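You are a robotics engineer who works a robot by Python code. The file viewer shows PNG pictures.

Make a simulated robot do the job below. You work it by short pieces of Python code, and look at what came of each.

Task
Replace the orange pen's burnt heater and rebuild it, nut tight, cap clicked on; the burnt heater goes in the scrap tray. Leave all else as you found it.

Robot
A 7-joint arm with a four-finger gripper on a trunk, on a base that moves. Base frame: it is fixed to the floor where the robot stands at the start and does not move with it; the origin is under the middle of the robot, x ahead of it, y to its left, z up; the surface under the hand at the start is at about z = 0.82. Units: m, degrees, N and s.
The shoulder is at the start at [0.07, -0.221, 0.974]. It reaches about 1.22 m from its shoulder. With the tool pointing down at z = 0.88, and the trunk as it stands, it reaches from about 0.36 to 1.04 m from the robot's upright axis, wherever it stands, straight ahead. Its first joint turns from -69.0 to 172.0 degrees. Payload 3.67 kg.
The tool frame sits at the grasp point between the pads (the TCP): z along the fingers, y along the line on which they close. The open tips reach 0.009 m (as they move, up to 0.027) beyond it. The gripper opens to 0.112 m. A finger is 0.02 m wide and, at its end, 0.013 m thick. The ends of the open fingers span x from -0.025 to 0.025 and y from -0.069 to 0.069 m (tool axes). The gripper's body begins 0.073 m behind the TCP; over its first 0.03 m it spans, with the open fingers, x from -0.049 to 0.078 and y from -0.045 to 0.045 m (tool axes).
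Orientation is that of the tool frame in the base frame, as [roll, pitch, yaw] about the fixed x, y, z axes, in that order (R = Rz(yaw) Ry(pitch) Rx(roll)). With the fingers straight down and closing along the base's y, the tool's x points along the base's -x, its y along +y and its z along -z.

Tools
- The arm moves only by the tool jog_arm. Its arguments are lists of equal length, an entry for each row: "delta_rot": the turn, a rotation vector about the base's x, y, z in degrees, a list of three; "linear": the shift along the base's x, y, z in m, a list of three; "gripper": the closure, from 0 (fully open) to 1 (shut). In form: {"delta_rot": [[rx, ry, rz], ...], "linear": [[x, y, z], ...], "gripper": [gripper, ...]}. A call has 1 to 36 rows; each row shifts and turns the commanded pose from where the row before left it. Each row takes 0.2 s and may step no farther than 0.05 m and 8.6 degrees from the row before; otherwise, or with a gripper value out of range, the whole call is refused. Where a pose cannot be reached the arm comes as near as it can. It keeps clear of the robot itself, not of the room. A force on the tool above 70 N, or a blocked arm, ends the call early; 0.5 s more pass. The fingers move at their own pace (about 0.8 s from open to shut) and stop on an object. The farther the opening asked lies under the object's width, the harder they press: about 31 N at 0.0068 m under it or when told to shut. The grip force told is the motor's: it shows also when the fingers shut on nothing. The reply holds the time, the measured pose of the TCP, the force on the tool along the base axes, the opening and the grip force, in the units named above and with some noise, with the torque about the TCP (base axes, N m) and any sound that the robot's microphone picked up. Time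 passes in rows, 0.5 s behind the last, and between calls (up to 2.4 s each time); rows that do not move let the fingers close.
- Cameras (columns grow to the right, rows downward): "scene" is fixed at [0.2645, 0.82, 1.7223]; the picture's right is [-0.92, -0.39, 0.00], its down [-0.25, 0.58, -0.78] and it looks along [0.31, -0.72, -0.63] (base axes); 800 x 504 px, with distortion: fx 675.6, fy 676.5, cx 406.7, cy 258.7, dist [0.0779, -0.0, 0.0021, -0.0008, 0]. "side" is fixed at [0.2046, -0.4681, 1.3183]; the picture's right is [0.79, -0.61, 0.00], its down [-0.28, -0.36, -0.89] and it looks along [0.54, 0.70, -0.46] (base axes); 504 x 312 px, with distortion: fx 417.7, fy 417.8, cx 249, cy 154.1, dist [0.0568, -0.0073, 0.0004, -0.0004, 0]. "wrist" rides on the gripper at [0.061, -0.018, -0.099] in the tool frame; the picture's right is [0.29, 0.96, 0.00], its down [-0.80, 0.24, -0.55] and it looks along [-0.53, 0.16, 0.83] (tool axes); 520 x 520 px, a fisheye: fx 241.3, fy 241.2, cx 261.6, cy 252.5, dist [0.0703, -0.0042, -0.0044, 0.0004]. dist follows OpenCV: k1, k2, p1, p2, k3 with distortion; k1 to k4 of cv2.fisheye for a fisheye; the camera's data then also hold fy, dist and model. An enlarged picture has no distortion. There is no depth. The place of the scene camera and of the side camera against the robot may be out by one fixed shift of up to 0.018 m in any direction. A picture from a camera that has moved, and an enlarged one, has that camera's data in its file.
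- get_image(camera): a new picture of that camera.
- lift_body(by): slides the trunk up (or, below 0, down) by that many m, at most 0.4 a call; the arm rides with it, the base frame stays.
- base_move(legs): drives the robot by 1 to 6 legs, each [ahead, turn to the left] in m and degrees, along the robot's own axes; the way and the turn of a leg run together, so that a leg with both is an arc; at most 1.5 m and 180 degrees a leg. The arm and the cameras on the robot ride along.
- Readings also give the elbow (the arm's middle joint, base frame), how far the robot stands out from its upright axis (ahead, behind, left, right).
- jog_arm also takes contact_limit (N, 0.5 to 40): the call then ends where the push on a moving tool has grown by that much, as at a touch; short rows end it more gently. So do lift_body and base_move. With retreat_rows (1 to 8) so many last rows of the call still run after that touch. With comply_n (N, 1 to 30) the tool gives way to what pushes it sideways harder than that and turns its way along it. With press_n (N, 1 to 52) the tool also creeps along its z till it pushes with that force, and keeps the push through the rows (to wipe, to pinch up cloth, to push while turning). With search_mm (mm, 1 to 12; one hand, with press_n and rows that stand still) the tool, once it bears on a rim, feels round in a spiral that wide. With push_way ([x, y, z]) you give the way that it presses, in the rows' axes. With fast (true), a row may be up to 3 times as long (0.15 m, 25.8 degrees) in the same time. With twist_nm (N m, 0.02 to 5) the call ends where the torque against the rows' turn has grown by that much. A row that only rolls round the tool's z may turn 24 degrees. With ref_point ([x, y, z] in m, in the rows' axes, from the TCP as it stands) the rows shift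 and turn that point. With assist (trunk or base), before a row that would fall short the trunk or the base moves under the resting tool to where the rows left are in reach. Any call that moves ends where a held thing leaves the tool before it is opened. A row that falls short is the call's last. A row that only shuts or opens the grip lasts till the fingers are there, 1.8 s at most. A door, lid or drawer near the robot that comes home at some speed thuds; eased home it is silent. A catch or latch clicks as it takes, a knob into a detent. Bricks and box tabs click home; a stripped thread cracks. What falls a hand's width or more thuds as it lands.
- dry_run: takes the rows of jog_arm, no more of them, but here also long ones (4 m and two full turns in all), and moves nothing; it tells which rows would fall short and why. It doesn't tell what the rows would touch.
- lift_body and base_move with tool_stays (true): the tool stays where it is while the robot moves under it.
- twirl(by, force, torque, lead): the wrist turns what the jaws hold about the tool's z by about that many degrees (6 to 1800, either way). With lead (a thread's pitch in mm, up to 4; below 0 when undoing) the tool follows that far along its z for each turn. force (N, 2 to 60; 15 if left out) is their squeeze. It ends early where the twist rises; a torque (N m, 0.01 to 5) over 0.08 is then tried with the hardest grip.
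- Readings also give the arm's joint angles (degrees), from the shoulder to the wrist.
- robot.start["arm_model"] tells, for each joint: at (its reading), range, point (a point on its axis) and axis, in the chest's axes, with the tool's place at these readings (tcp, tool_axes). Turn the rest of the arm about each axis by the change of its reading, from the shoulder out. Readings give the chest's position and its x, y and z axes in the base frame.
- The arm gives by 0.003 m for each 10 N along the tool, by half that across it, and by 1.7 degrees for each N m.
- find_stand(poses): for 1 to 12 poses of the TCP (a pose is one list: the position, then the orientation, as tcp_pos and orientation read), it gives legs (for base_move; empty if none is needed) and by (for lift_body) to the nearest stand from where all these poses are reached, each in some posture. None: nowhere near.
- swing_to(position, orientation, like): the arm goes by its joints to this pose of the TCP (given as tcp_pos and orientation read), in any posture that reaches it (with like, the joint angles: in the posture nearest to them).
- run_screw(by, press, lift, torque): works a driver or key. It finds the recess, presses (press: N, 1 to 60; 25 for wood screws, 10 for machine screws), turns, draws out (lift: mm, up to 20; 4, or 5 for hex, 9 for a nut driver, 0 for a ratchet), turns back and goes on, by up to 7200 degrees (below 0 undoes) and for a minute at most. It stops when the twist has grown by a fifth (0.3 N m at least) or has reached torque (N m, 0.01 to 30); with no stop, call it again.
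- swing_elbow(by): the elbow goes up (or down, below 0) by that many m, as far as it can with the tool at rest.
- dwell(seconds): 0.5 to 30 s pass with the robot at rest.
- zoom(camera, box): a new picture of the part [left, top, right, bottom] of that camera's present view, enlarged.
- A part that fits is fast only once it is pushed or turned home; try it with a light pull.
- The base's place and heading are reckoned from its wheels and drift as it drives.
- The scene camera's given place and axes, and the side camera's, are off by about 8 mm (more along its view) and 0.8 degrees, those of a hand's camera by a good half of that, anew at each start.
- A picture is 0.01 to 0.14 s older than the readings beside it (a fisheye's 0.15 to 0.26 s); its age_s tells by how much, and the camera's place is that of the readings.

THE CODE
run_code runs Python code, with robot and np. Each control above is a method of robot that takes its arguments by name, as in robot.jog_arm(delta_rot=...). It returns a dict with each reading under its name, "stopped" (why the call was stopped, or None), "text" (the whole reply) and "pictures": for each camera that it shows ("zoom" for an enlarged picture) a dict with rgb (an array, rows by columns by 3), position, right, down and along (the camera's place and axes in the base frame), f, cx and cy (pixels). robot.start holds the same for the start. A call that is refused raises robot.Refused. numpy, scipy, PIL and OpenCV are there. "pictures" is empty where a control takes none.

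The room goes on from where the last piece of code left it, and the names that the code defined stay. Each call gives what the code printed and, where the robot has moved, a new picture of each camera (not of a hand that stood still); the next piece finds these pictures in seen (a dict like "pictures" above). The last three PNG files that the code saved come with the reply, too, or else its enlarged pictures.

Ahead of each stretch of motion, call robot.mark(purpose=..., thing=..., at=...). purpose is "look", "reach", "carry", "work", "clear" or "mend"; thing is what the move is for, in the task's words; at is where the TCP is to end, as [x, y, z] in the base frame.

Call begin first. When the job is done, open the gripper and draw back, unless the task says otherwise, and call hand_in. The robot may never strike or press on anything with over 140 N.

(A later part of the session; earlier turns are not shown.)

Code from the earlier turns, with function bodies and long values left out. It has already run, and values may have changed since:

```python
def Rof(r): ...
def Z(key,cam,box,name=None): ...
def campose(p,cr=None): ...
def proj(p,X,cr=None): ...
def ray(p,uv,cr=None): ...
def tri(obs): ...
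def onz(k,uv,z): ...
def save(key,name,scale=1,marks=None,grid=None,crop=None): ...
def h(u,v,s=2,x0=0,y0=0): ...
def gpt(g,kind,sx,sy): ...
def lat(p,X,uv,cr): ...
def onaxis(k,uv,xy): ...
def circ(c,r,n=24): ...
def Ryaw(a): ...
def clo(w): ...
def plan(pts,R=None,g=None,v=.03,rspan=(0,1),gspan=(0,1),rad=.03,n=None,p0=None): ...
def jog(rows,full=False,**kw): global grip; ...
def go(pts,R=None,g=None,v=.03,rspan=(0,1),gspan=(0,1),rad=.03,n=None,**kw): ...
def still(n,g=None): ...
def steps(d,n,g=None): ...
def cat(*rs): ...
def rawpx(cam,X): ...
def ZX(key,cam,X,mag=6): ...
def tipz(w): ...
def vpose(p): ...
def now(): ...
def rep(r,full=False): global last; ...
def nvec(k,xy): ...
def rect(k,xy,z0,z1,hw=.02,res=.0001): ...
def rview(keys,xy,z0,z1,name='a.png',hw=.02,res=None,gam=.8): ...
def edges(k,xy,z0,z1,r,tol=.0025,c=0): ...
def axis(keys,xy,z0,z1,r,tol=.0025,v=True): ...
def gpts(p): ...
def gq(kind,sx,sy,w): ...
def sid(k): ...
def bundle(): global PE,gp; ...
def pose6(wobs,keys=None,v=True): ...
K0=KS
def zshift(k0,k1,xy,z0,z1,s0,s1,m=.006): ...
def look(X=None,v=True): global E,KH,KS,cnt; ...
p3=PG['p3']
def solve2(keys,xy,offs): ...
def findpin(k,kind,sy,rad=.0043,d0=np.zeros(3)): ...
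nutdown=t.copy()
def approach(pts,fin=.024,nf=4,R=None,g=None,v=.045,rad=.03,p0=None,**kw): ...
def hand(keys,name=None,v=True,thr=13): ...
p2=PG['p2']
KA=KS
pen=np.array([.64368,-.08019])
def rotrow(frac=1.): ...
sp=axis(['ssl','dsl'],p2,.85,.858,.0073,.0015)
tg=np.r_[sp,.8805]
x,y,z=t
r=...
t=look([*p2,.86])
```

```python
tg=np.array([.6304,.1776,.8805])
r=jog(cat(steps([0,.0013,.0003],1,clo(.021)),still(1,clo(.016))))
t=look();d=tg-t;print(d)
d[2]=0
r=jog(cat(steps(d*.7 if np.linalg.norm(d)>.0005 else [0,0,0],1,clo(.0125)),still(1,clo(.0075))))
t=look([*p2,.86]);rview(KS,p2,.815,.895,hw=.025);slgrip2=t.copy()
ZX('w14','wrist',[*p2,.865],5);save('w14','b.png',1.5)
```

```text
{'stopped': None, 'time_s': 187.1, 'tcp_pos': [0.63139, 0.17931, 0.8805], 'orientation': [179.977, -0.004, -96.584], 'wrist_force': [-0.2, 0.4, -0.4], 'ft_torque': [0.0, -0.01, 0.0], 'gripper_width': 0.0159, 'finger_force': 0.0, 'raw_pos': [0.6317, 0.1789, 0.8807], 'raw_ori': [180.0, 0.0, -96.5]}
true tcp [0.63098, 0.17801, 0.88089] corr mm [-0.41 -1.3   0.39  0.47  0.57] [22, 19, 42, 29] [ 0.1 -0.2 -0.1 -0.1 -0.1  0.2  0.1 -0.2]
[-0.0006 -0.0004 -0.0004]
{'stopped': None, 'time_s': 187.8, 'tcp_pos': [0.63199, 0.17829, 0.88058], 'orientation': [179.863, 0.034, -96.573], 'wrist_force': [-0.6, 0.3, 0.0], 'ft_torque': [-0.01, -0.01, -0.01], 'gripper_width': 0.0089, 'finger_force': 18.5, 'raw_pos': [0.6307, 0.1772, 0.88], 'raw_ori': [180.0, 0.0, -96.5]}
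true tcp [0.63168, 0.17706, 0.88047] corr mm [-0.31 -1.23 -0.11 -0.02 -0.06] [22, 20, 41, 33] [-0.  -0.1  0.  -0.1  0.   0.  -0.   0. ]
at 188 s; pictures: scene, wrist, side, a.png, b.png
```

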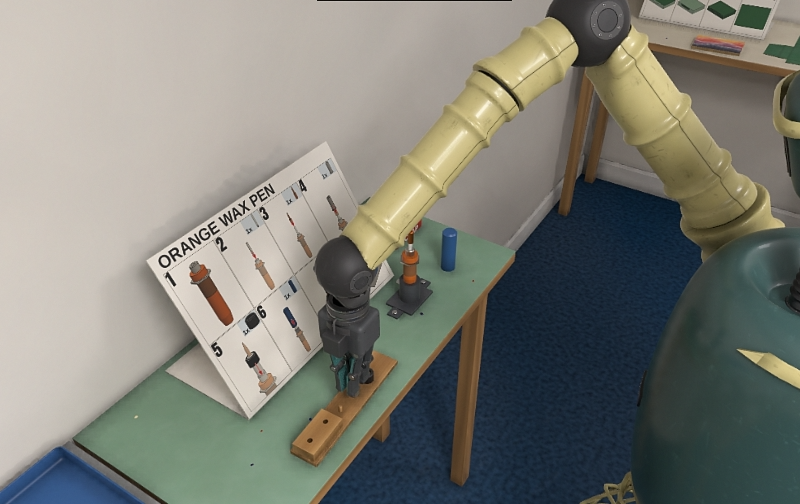

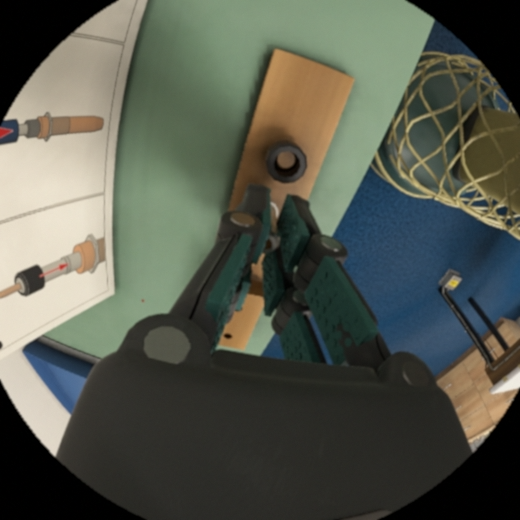

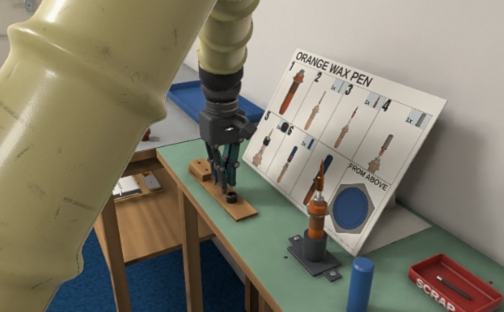

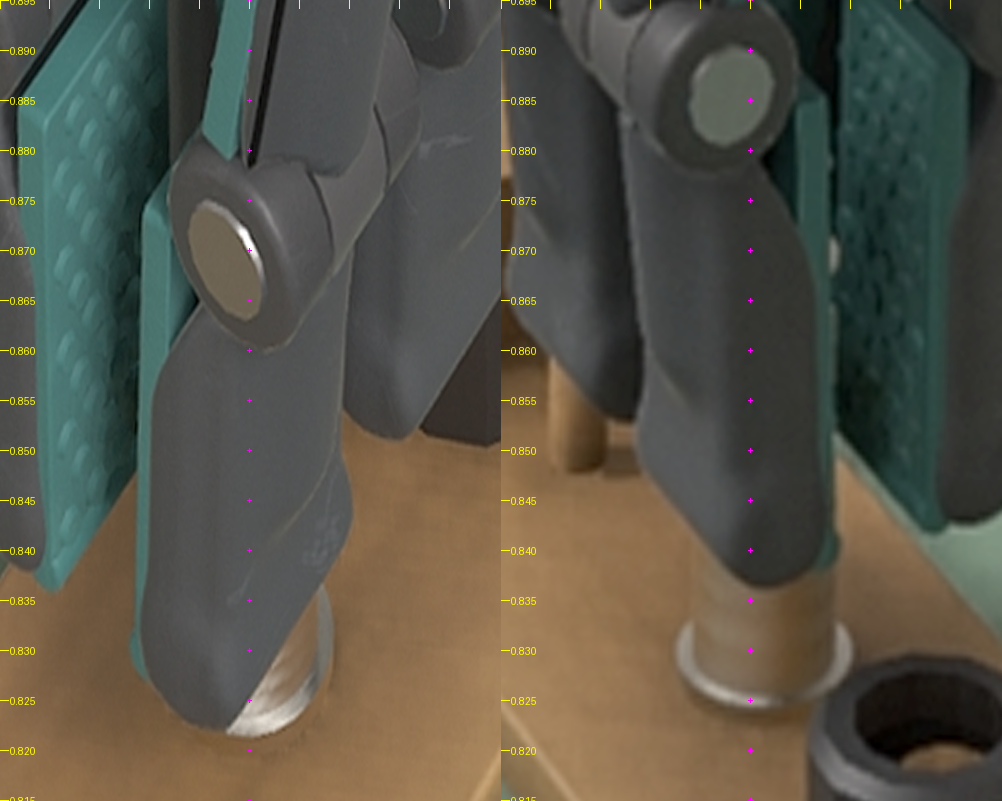

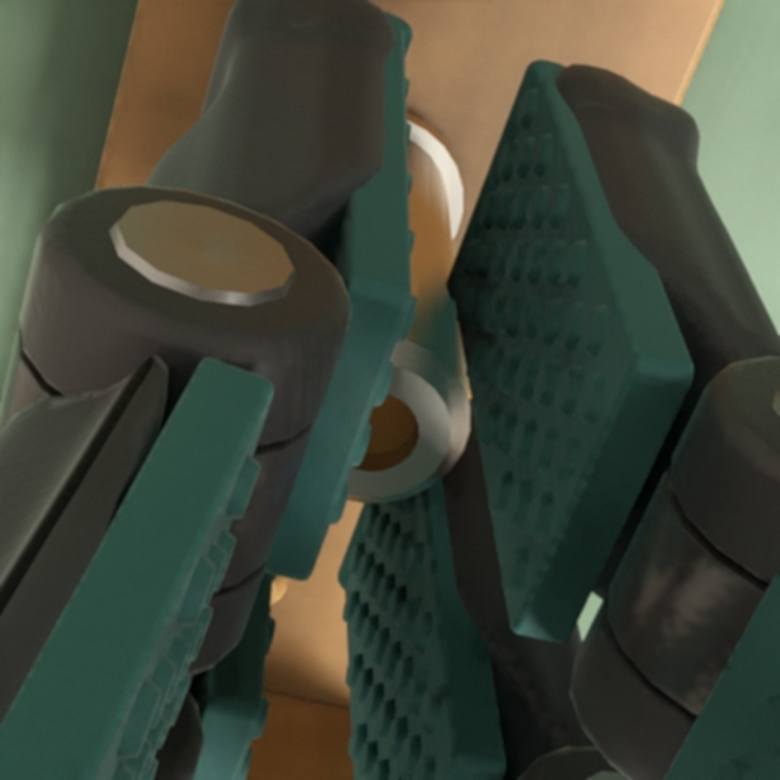

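```python
robot.mark(purpose='carry',thing='sleeve',at=[*pen,.996])
r=jog(cat(steps([-.0003,.0007,.002],1),steps([0,0,.016],4)),contact_limit=8)
assert r['stopped'] is None
t=look()
tg=np.r_[pen,1.063]
x,y,z=t
r=jog(approach([[x,y,.98],[tg[0],tg[1]+.06,1.105],[tg[0],tg[1]-.001,1.105],tg-[0,.001,0]],fin=.018,nf=5,rad=.04,p0=t))
t=look([*pen,1.0]);rview(KS,pen,.95,1.04,hw=.022);print(t-tg,r['elbow'])
axis(KS,pen,.968,.976,.0053,.0015);axis(KS,pen,.988,.996,.003,.0015)
```

```text
{'stopped': None, 'time_s': 189.2, 'tcp_pos': [0.62927, 0.17912, 0.89854], 'orientation': [179.92, 0.107, -96.641], 'wrist_force': [0.5, 0.9, 0.0], 'ft_torque': [0.0, 0.01, -0.02], 'gripper_width': 0.0089, 'finger_force': 18.3, 'raw_pos': [0.6297, 0.1784, 0.8996], 'raw_ori': [180.0, 0.0, -96.5]}
true tcp [0.62923, 0.1782, 0.89981] corr mm [-0.04 -0.92  1.27 -0.23 -0.33] [23, 21, 45, 36] [-0.  -0.2  0.  -0.2  0.1  0.1 -0.  -0.1]
{'stopped': None, 'time_s': 192.5, 'tcp_pos': [0.64288, -0.08085, 1.06147], 'orientation': [179.841, 0.016, -96.512], 'wrist_force': [0.2, 0.0, -0.1], 'ft_torque': [0.04, 0.0, 0.03], 'gripper_width': 0.0089, 'finger_force': 18.3, 'raw_pos': [0.6442, -0.0816, 1.0616], 'raw_ori': [180.0, 0.0, -96.5]}
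true tcp [0.64429, -0.08021, 1.06177] corr mm [ 1.41  0.64  0.3  -0.41 -0.22] [48, 51, 44, 45] [-0.1  0.   0.1  0.2  0.  -0.  -0.1 -0.1]
[ 0.0006 -0.     -0.0012] [0.3049, -0.3967, 1.4067]
z 0.968-0.976 xy [0.64296, -0.08072] off mm [ 0.87 -0.08] dia [10.85 10.65] str [ 9.3  7.8  5.4 22. ]
z 0.988-0.996 xy [0.64309, -0.08084] off mm [0.8 0.1] dia [6.  5.9] str [8.1 6.5 6.3 6.3]
at 193 s; pictures: scene, wrist, side, a.png
```

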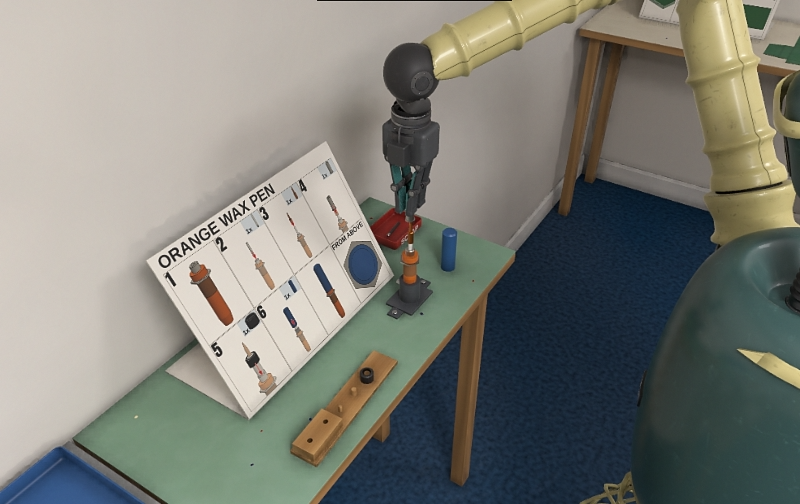

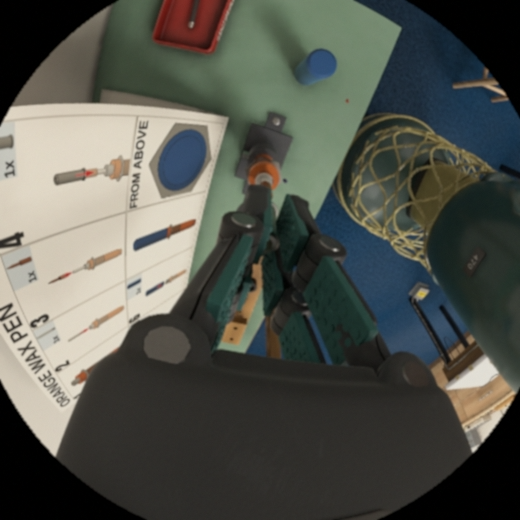

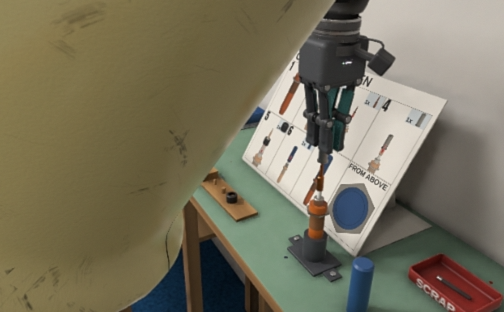

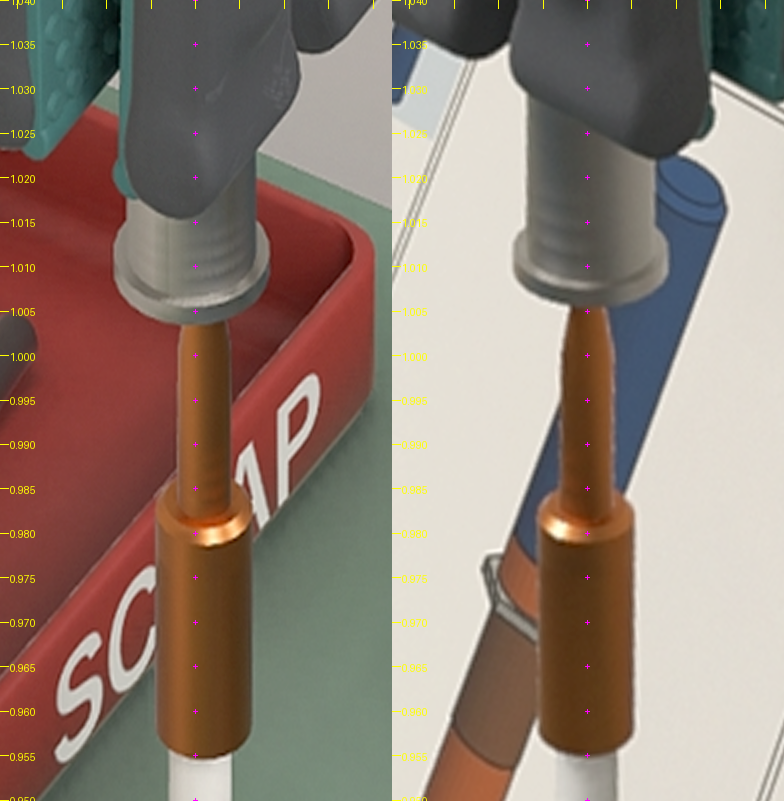

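```python
r=jog(cat(steps([-.0006,0,-.005],1),steps([0,0,-.012],2),steps([0,0,-.005],3)),contact_limit=4)
t=look([*pen,.985]);rview(KS,pen,.94,1.02,hw=.022);print(t-tg)
```

```text
{'stopped': None, 'time_s': 194.2, 'tcp_pos': [0.64513, -0.0821, 1.03948], 'orientation': [179.895, 0.044, -96.559], 'wrist_force': [0.3, -0.5, -0.6], 'ft_torque': [0.0, -0.01, 0.0], 'gripper_width': 0.0089, 'finger_force': 18.1, 'raw_pos': [0.6442, -0.0812, 1.0396], 'raw_ori': [180.0, 0.0, -96.5]}
true tcp [0.64441, -0.08121, 1.04004] corr mm [-0.72  0.89  0.56 -0.31 -0.31] [50, 49, 42, 43] [-0.1  0.1  0.   0.   0.1 -0.  -0.1 -0. ]
[ 0.0007 -0.001  -0.023 ]
at 194 s; pictures: scene, wrist, side, a.png
```

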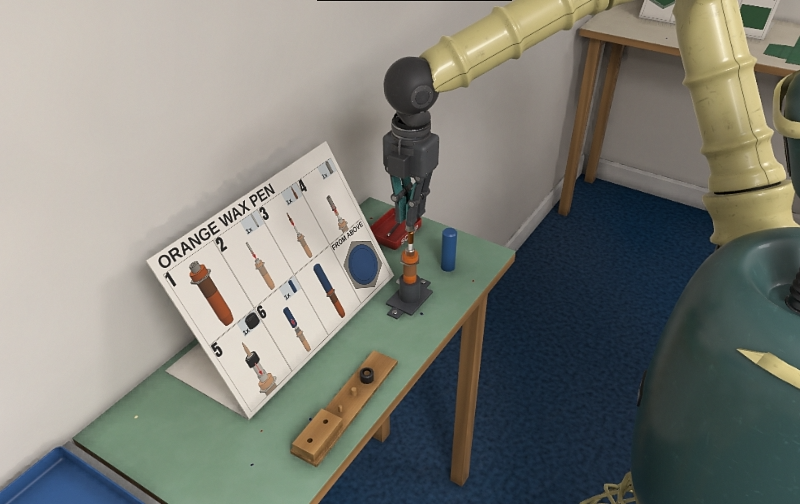

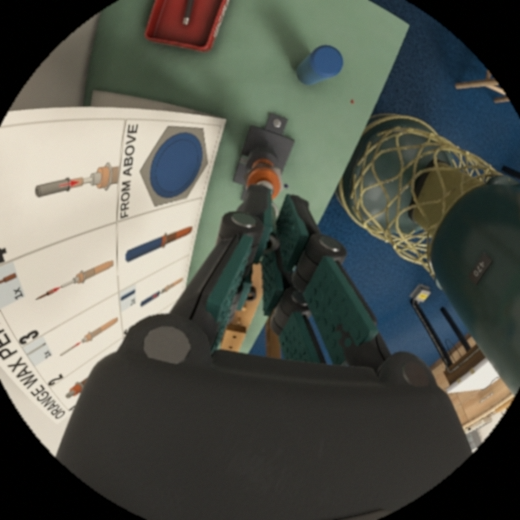

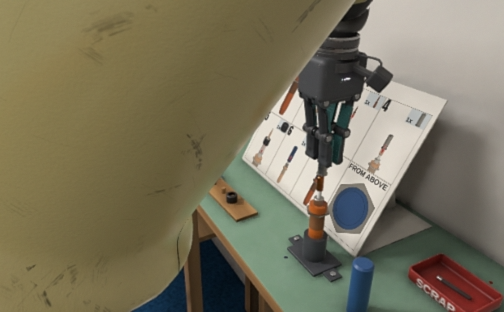

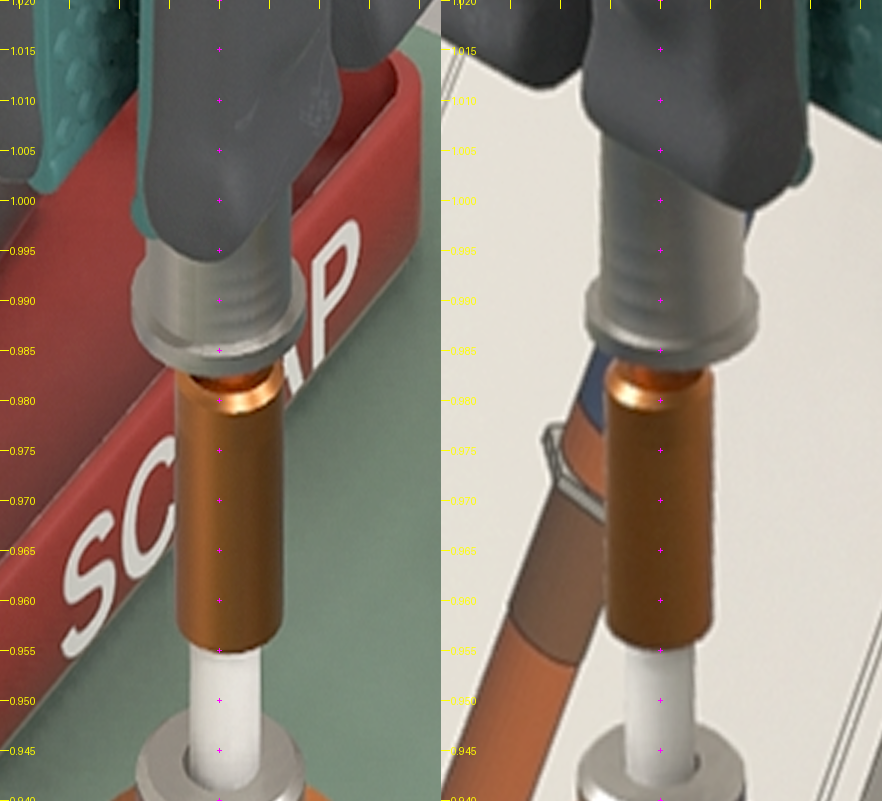

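```python
r=jog(cat(steps([-.0007,.0007,-.001],1),steps([0,0,-.007],4),steps([0,0,-.032],8),steps([0,0,-.007],4)),contact_limit=4)
t=look([*pen,.965]);rview(KS,pen,.92,1.02,hw=.022);print(t-tg)
ZX('w15','wrist',[*pen,.98],5);save('w15','b.png',1.5)
```

```text
{'stopped': "stopped in row 17: the force on the tool changed by as much as was asked; the commanded pose now lies on the row's line, as far along as the tool got", 'time_s': 198.2, 'tcp_pos': [0.64366, -0.0788, 0.99667], 'orientation': [179.964, 0.055, -96.566], 'wrist_force': [-0.3, 0.2, 0.5], 'ft_torque': [0.0, 0.0, -0.01], 'gripper_width': 0.0089, 'finger_force': 17.9, 'stopped in row 17': "the force on the tool changed by as much as was asked; the commanded pose now lies on the row's line, as far along as the tool got", 'raw_pos': [0.6432, -0.0798, 0.9947], 'raw_ori': [180.0, 0.0, -96.5]}
true tcp [0.64334, -0.07934, 0.99587] corr mm [-0.32 -0.54 -0.8  -0.35 -0.24] [47, 47, 37, 34] [-0.1  0.   0.1  0.1  0.   0.2 -0.  -0.2]
[-0.0003  0.0008 -0.0671]
at 198 s; pictures: scene, wrist, side, a.png, b.png
```

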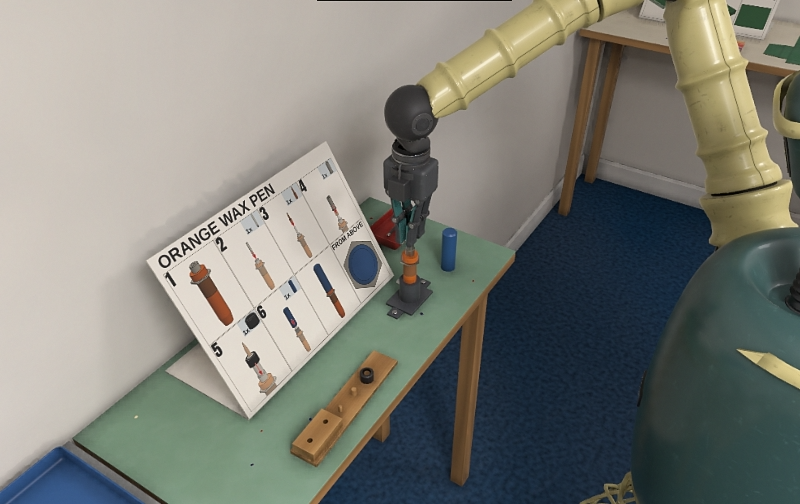

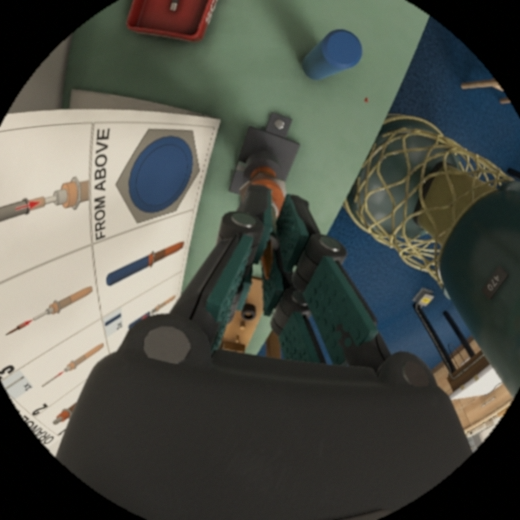

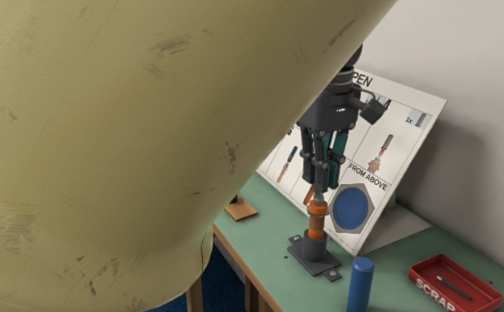

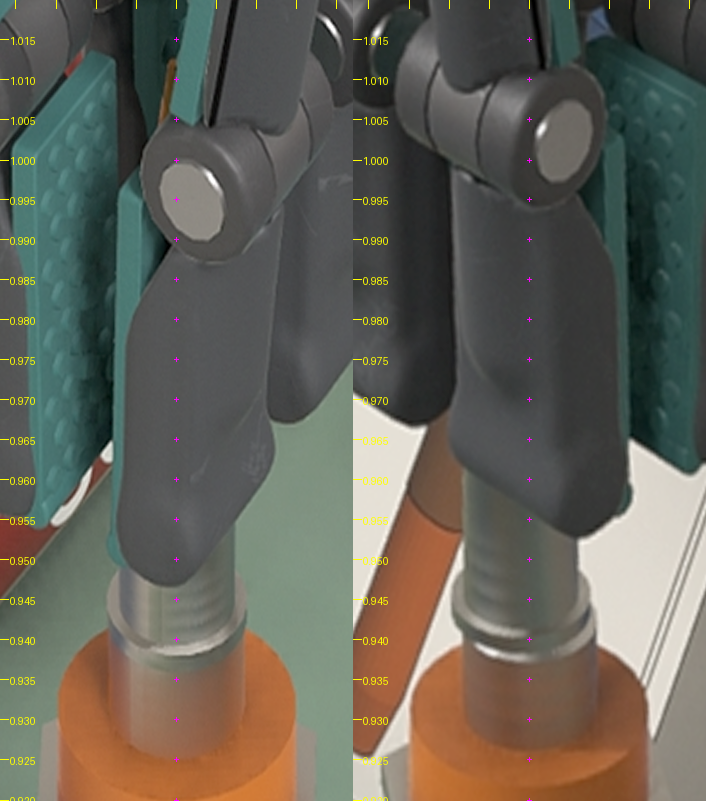

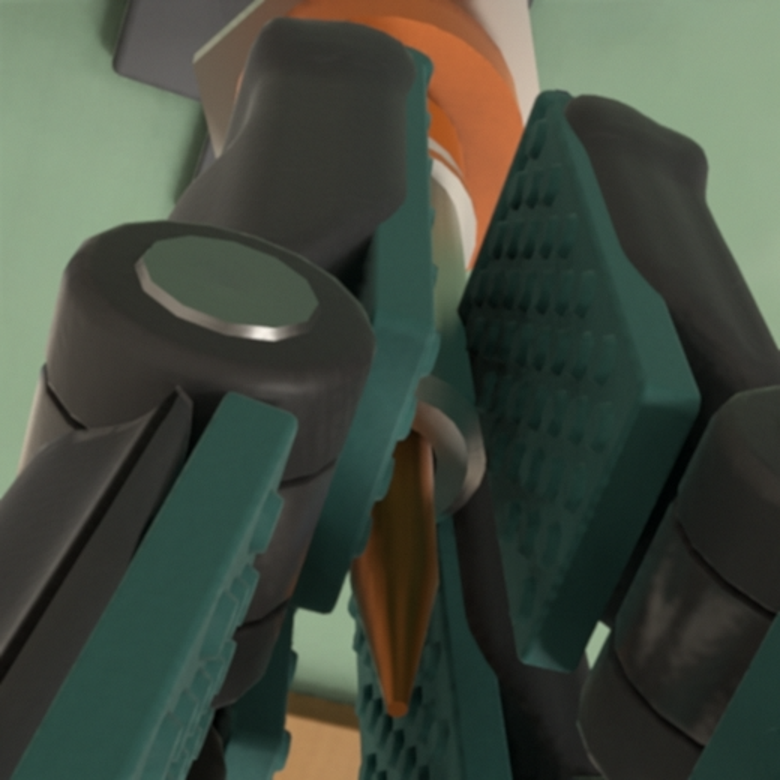

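```python
robot.mark(purpose='clear',thing='sleeve',at=t.tolist())
jog(cat(steps([.0003,-.0007,0],1),still(1,clo(.014)),still(1,clo(.028))))
t=look([*pen,.965]);rview(KS,pen,.92,1.02,'c.png',hw=.022)
npos=p3+solve2(['snut','dnut'],p3,[(260-266.5)*.075,(778-800.5)*.075]);print(npos,nutdown)
tg=np.r_[npos,.8572]
robot.mark(purpose='reach',thing='nut',at=tg.tolist())
x,y,z=t
r=jog(approach([[x,y,1.07],[tg[0],tg[1]-.03,.99],[*tg[:2],.93],tg+[0,.0006,.001]],fin=.018,nf=4,rad=.025,g=clo(.035),gspan=(.3,.7),p0=t))
t=look([*p3,.845]);rview(KS,p3,.81,.89,hw=.025);print(t-tg,r['elbow'])
ZX('dns','side',[*pen,.975],4.5);ZX('sns','scene',[*pen,.96],8);rview(['d18p','dns','sns'],pen,.92,1.02,'b.png')
```

```text
{'stopped': None, 'time_s': 199.3, 'tcp_pos': [0.64308, -0.08133, 0.99561], 'orientation': [179.916, 0.076, -96.657], 'wrist_force': [0.0, 0.3, 0.0], 'mean force': [-0.15, -0.28, -0.49], 'ft_torque': [0.02, -0.02, -0.02], 'gripper_width': 0.0279, 'finger_force': 0.1, 'raw_pos': [0.6424, -0.0804, 0.9949], 'raw_ori': [180.0, 0.0, -96.5]}
true tcp [0.64277, -0.08052, 0.99534] corr mm [-0.31  0.81 -0.27  0.61  0.56] [47, 46, 37, 35] [ 0.1  0.1 -0.1  0.1 -0.1 -0.   0.1 -0. ]
[0.6259 0.1407] [0.6257 0.1402 0.8579]
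{'stopped': None, 'time_s': 202.4, 'tcp_pos': [0.62729, 0.14096, 0.85918], 'orientation': [179.895, -0.143, -96.469], 'wrist_force': [-0.7, 1.2, 0.7], 'ft_torque': [0.0, -0.01, -0.03], 'gripper_width': 0.0338, 'finger_force': 0.1, 'raw_pos': [0.6271, 0.1407, 0.8581], 'raw_ori': [-180.0, -0.1, -96.5]}
true tcp [0.62686, 0.14065, 0.86032] corr mm [-0.43 -0.31  1.14  0.13  0.34] [23, 21, 38, 30] [ 0.1 -0.5  0.  -0.4 -0.   0.2  0.1  0. ]
[ 0.0009 -0.0001  0.0031] [0.4148, -0.1825, 1.366]
at 202 s; pictures: scene, wrist, side, c.png, a.png, b.png
```

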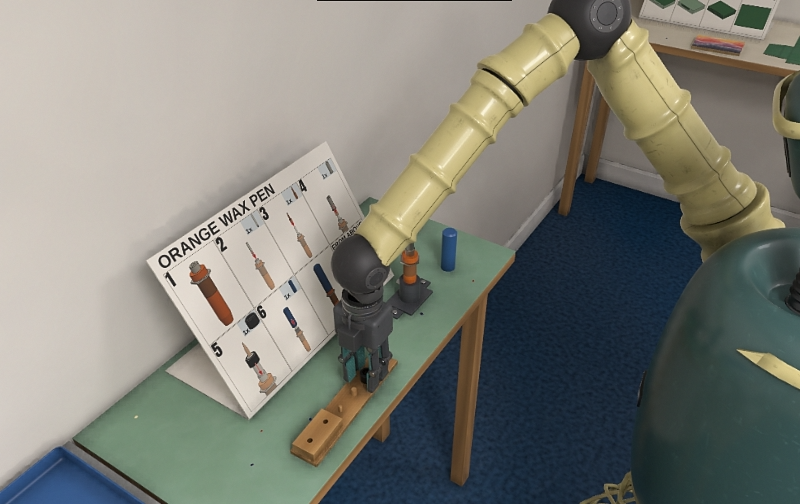

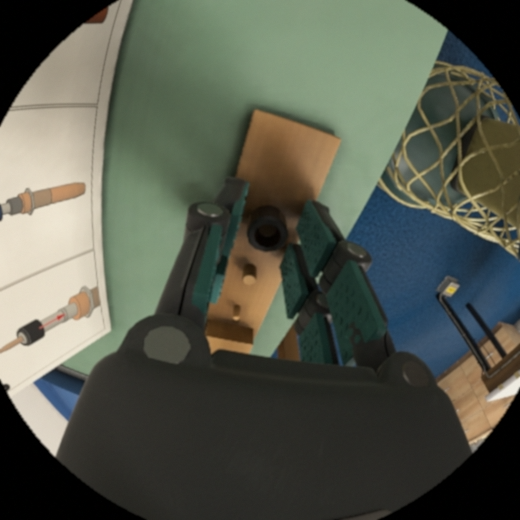

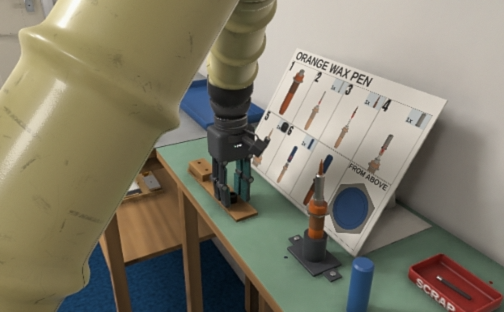

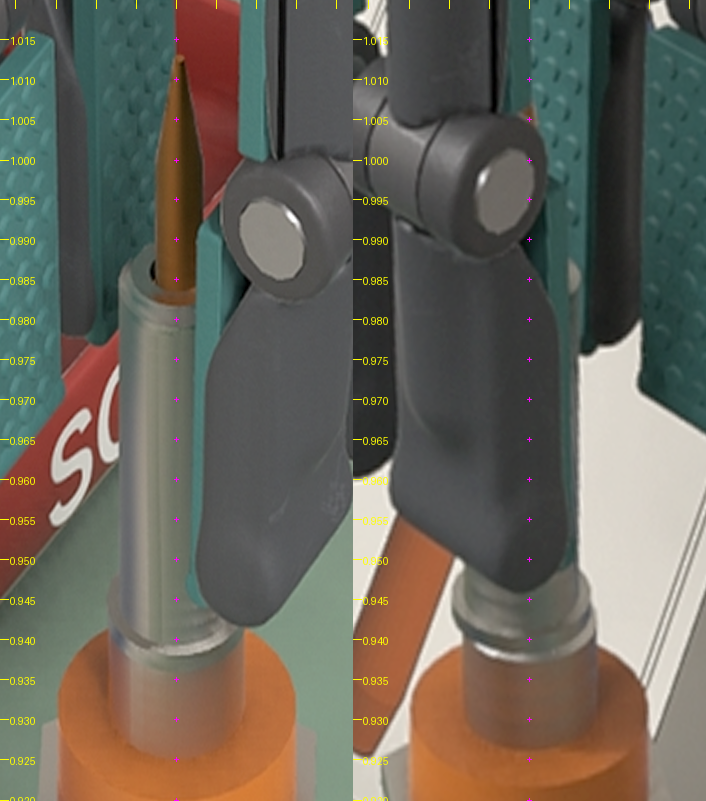

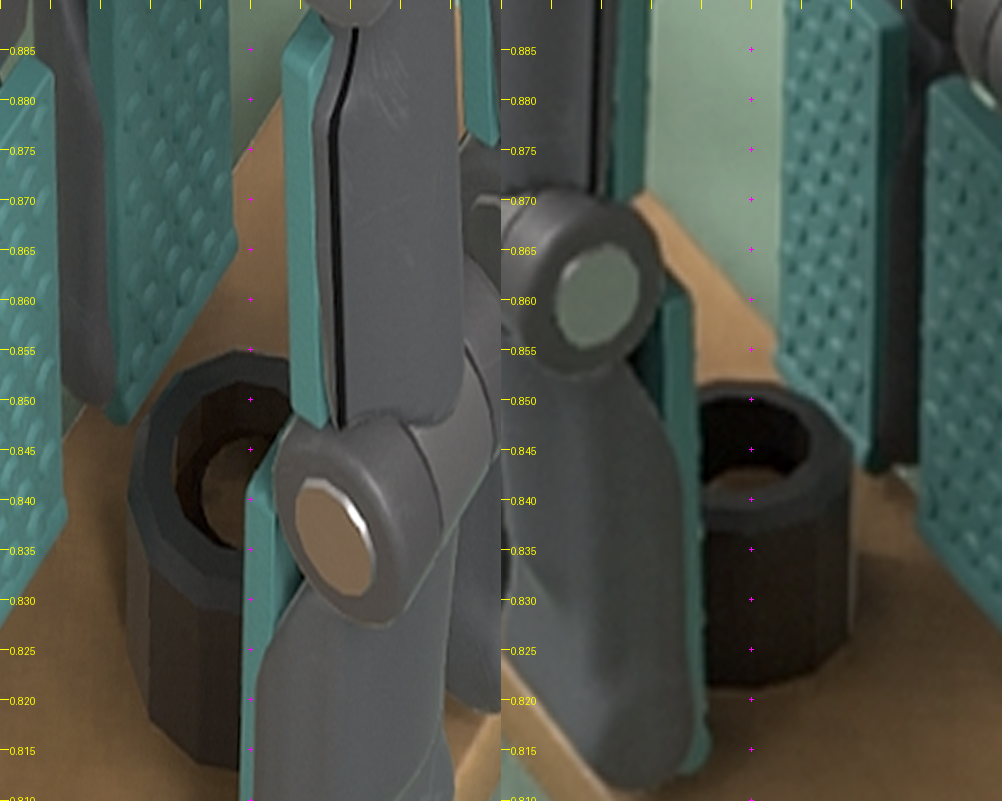

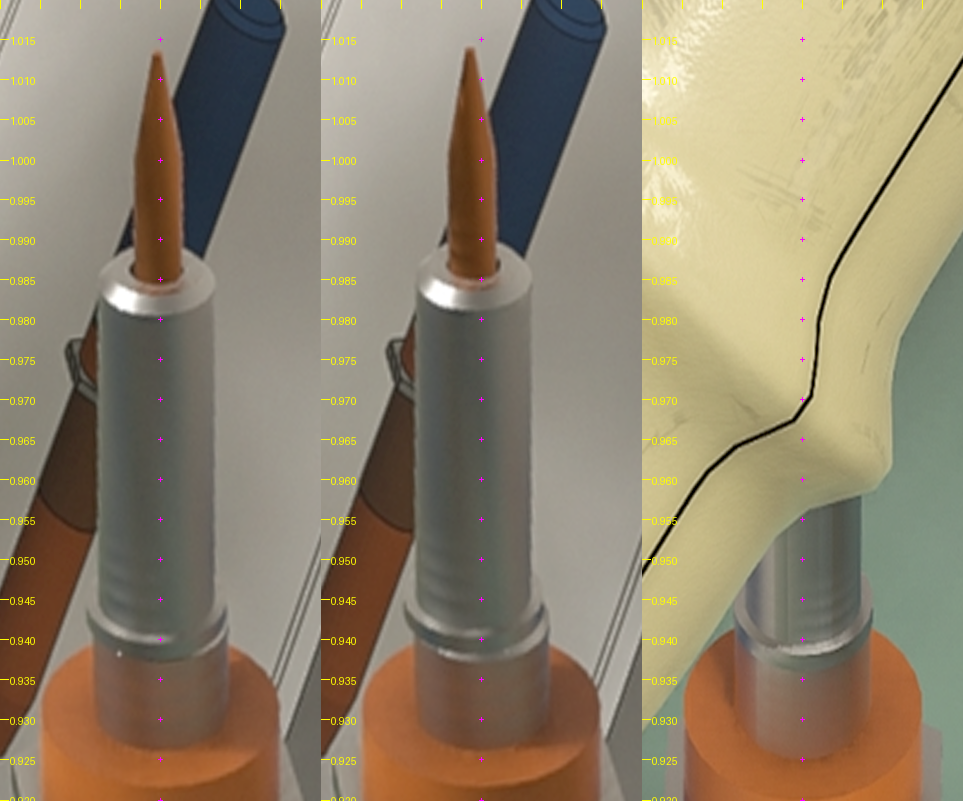

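```python
r=jog(cat(steps([-.0007,-.0002,-.0022],1,clo(.028)),still(1,clo(.024)),still(1,clo(.012))))
t=look([*p3,.845]);nutgrip2=t.copy();print(t-tg)
robot.mark(purpose='carry',thing='nut',at=[*pen,.967])
r=jog(cat(steps([0,0,.003],1),steps([0,0,.014],2)))
x,y,z=t+[0,0,.017]
tg=np.r_[pen+[-.0003,.0004],1.025]
r=jog(approach([[x,y,.97],[tg[0],tg[1]+.06,1.08],[tg[0],tg[1]-.0005,1.08],tg-[0,.0005,0]],fin=.02,nf=5,rad=.035,p0=[x,y,z]))
t=look([*pen,.99]);rview(KS,pen,.94,1.03,hw=.022);print(t-tg,r['elbow'])
ZX('w16','wrist',[*pen,1.0],5);save('w16','b.png',1.5)
```

```text
{'stopped': None, 'time_s': 203.4, 'tcp_pos': [0.62684, 0.14067, 0.85741], 'orientation': [-179.978, -0.079, -96.58], 'wrist_force': [-0.4, -0.4, 0.5], 'mean force': [-0.04, -0.26, 0.2], 'ft_torque': [0.01, 0.02, -0.01], 'gripper_width': 0.0213, 'finger_force': 26.4, 'raw_pos': [0.6266, 0.1406, 0.857], 'raw_ori': [-180.0, 0.0, -96.5]}
true tcp [0.62639, 0.1399, 0.85808] corr mm [-0.45 -0.77  0.67 -0.6  -0.62] [21, 19, 33, 28] [-0.1 -0.2  0.1 -0.3  0.1  0.1 -0.1  0. ]
[ 0.0005 -0.0008  0.0009]
{'stopped': None, 'time_s': 204.5, 'tcp_pos': [0.62621, 0.14218, 0.87534], 'orientation': [179.966, -0.064, -96.454], 'wrist_force': [0.2, 0.6, 0.5], 'ft_torque': [0.0, 0.0, -0.01], 'gripper_width': 0.0208, 'finger_force': 27.1, 'raw_pos': [0.6272, 0.1421, 0.874], 'raw_ori': [-180.0, 0.0, -96.5]}
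{'stopped': None, 'time_s': 207.9, 'tcp_pos': [0.64365, -0.07854, 1.0227], 'orientation': [179.896, -0.03, -96.504], 'wrist_force': [0.8, -0.7, -0.8], 'ft_torque': [-0.03, 0.03, -0.01], 'gripper_width': 0.0208, 'finger_force': 26.3, 'raw_pos': [0.6436, -0.079, 1.0232], 'raw_ori': [-180.0, 0.0, -96.5]}
true tcp [0.64295, -0.07865, 1.02336] corr mm [-0.7  -0.11  0.66 -0.18 -0.03] [48, 48, 41, 40] [-0.   0.   0.   0.1 -0.   0.1  0.  -0.1]
[-0.0004  0.0011 -0.0016] [0.3149, -0.3938, 1.3997]
at 208 s; pictures: scene, wrist, side, a.png, b.png
```

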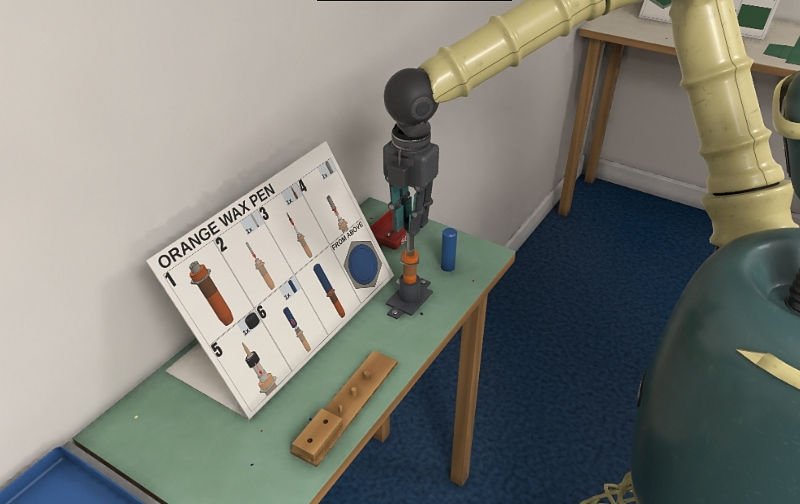

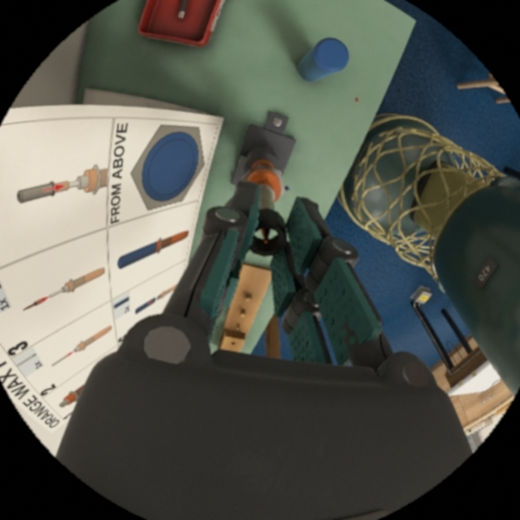

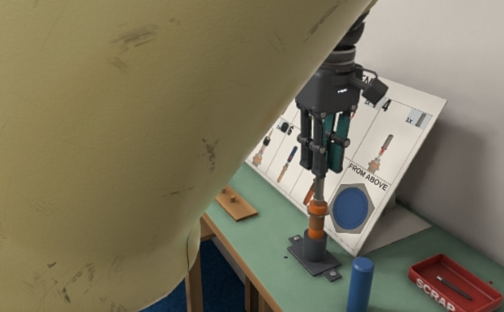

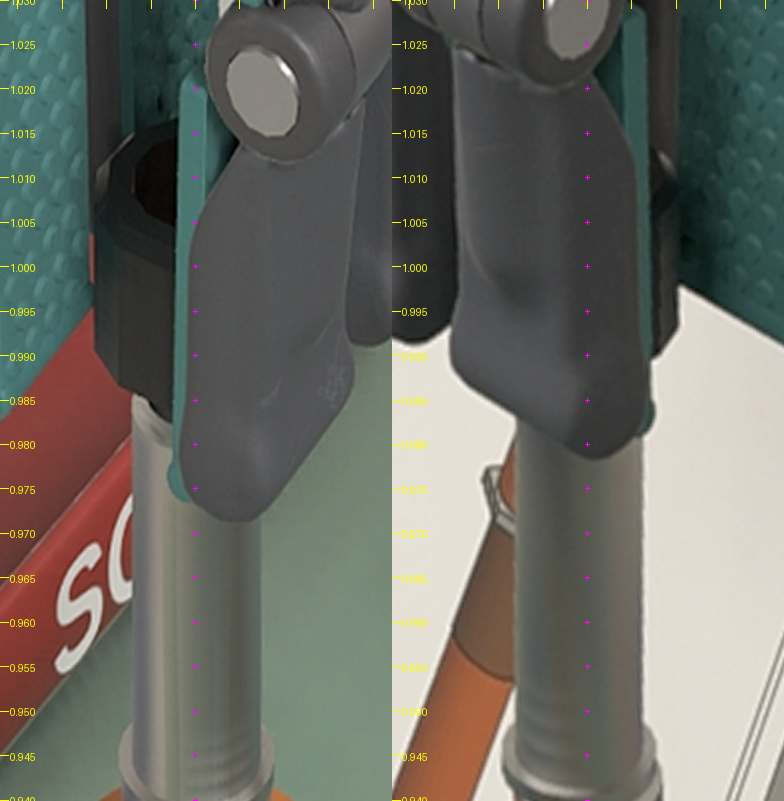

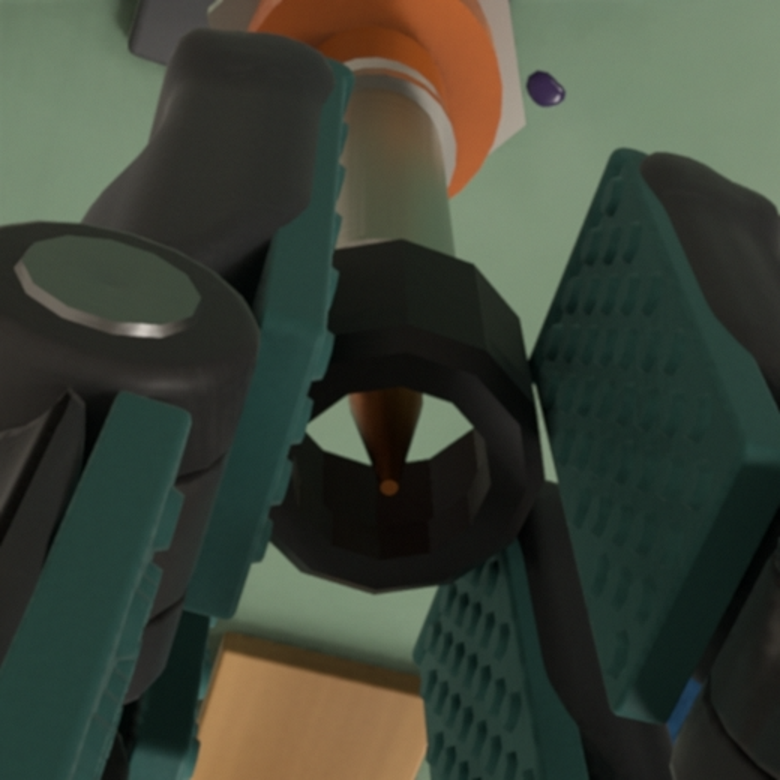

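```python
r=jog(cat(steps([.0004,-.0003,-.003],1),steps([0,0,-.021],7),steps([.0002,-.0002,-.020],5)),contact_limit=4)
t=look([*pen,.965]);rview(KS,pen,.92,1.02,hw=.022);print(t[:2]-pen)
```

```text
{'stopped': None, 'time_s': 210.8, 'tcp_pos': [0.64461, -0.07918, 0.98157], 'orientation': [179.994, -0.222, -96.524], 'wrist_force': [0.5, -0.1, -0.4], 'ft_torque': [-0.03, 0.02, 0.0], 'gripper_width': 0.0208, 'finger_force': 26.4, 'raw_pos': [0.6444, -0.0796, 0.9821], 'raw_ori': [-180.0, -0.1, -96.5]}
true tcp [0.64393, -0.07904, 0.98092] corr mm [-0.68  0.14 -0.65 -0.28 -0.1 ] [46, 46, 34, 34] [-0.1 -0.1  0.1  0.1 -0.   0.2  0.  -0.2]
[0.0003 0.0011]
at 211 s; pictures: scene, wrist, side, a.png
```

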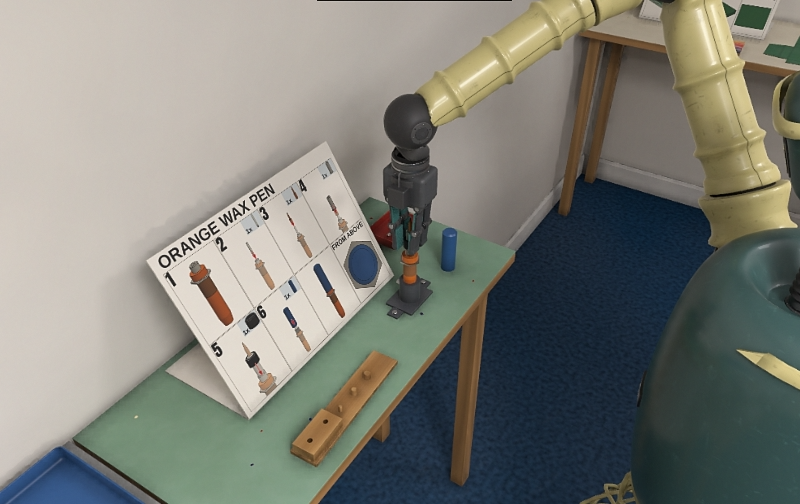

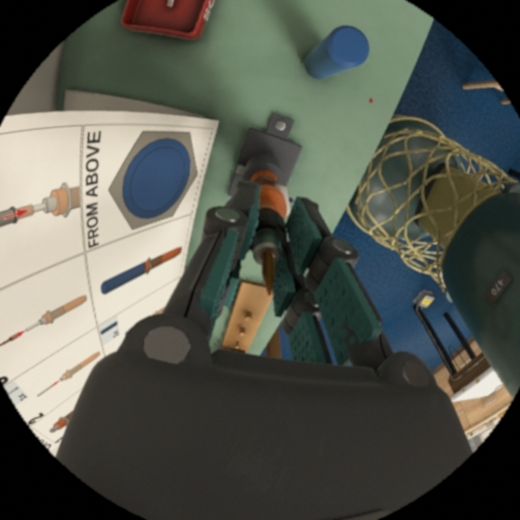

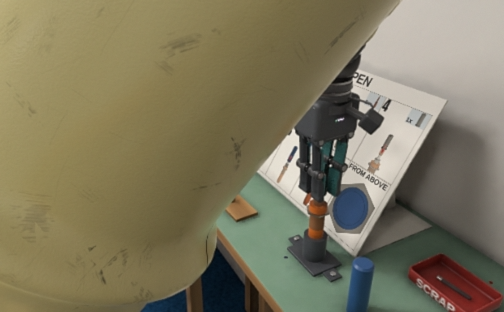

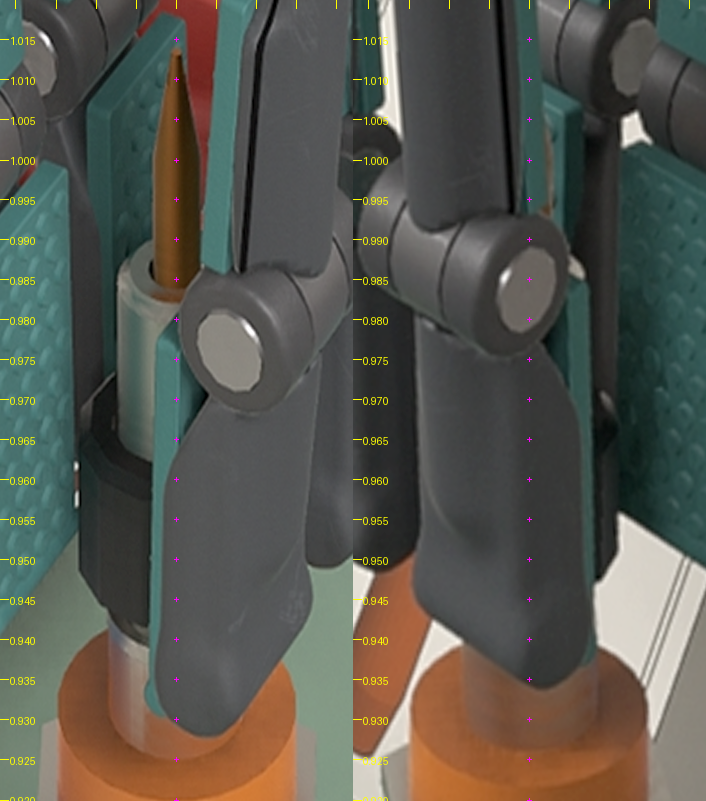

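```python
r=jog(cat(steps([0,-.0006,-.001],1),steps([0,0,-.017],10)),contact_limit=5)
t=look([*pen,.96]);rview(['s15']+KS,pen,.915,1.0,hw=.018);print(t[:2]-pen)
print(zshift(K0[0],KS[0],pen,.923,.930,-.008,-.004,.012),zshift(K0[0],KS[0],pen,.942,.950,-.007,-.003,.012))
```

```text
{'stopped': "stopped in row 10: the force on the tool changed by as much as was asked; the commanded pose now lies on the row's line, as far along as the tool got", 'time_s': 213.2, 'tcp_pos': [0.64489, -0.08073, 0.96668], 'orientation': [179.919, -0.142, -96.517], 'wrist_force': [0.7, -2.3, 1.0], 'ft_torque': [-0.04, 0.0, 0.01], 'gripper_width': 0.0208, 'finger_force': 26.9, 'stopped in row 10': "the force on the tool changed by as much as was asked; the commanded pose now lies on the row's line, as far along as the tool got", 'raw_pos': [0.6436, -0.0808, 0.9674], 'raw_ori': [-180.0, -0.1, -96.5]}
true tcp [0.64374, -0.08005, 0.96752] corr mm [-1.15  0.68  0.84 -0.22 -0.03] [46, 44, 32, 28] [-0.1 -0.   0.   0.1  0.  -0.  -0.  -0. ]
[0.0001 0.0001]
(np.float64(4.8), 0.77) (np.float64(3.75), 0.97)
at 213 s; pictures: scene, wrist, side, a.png
```

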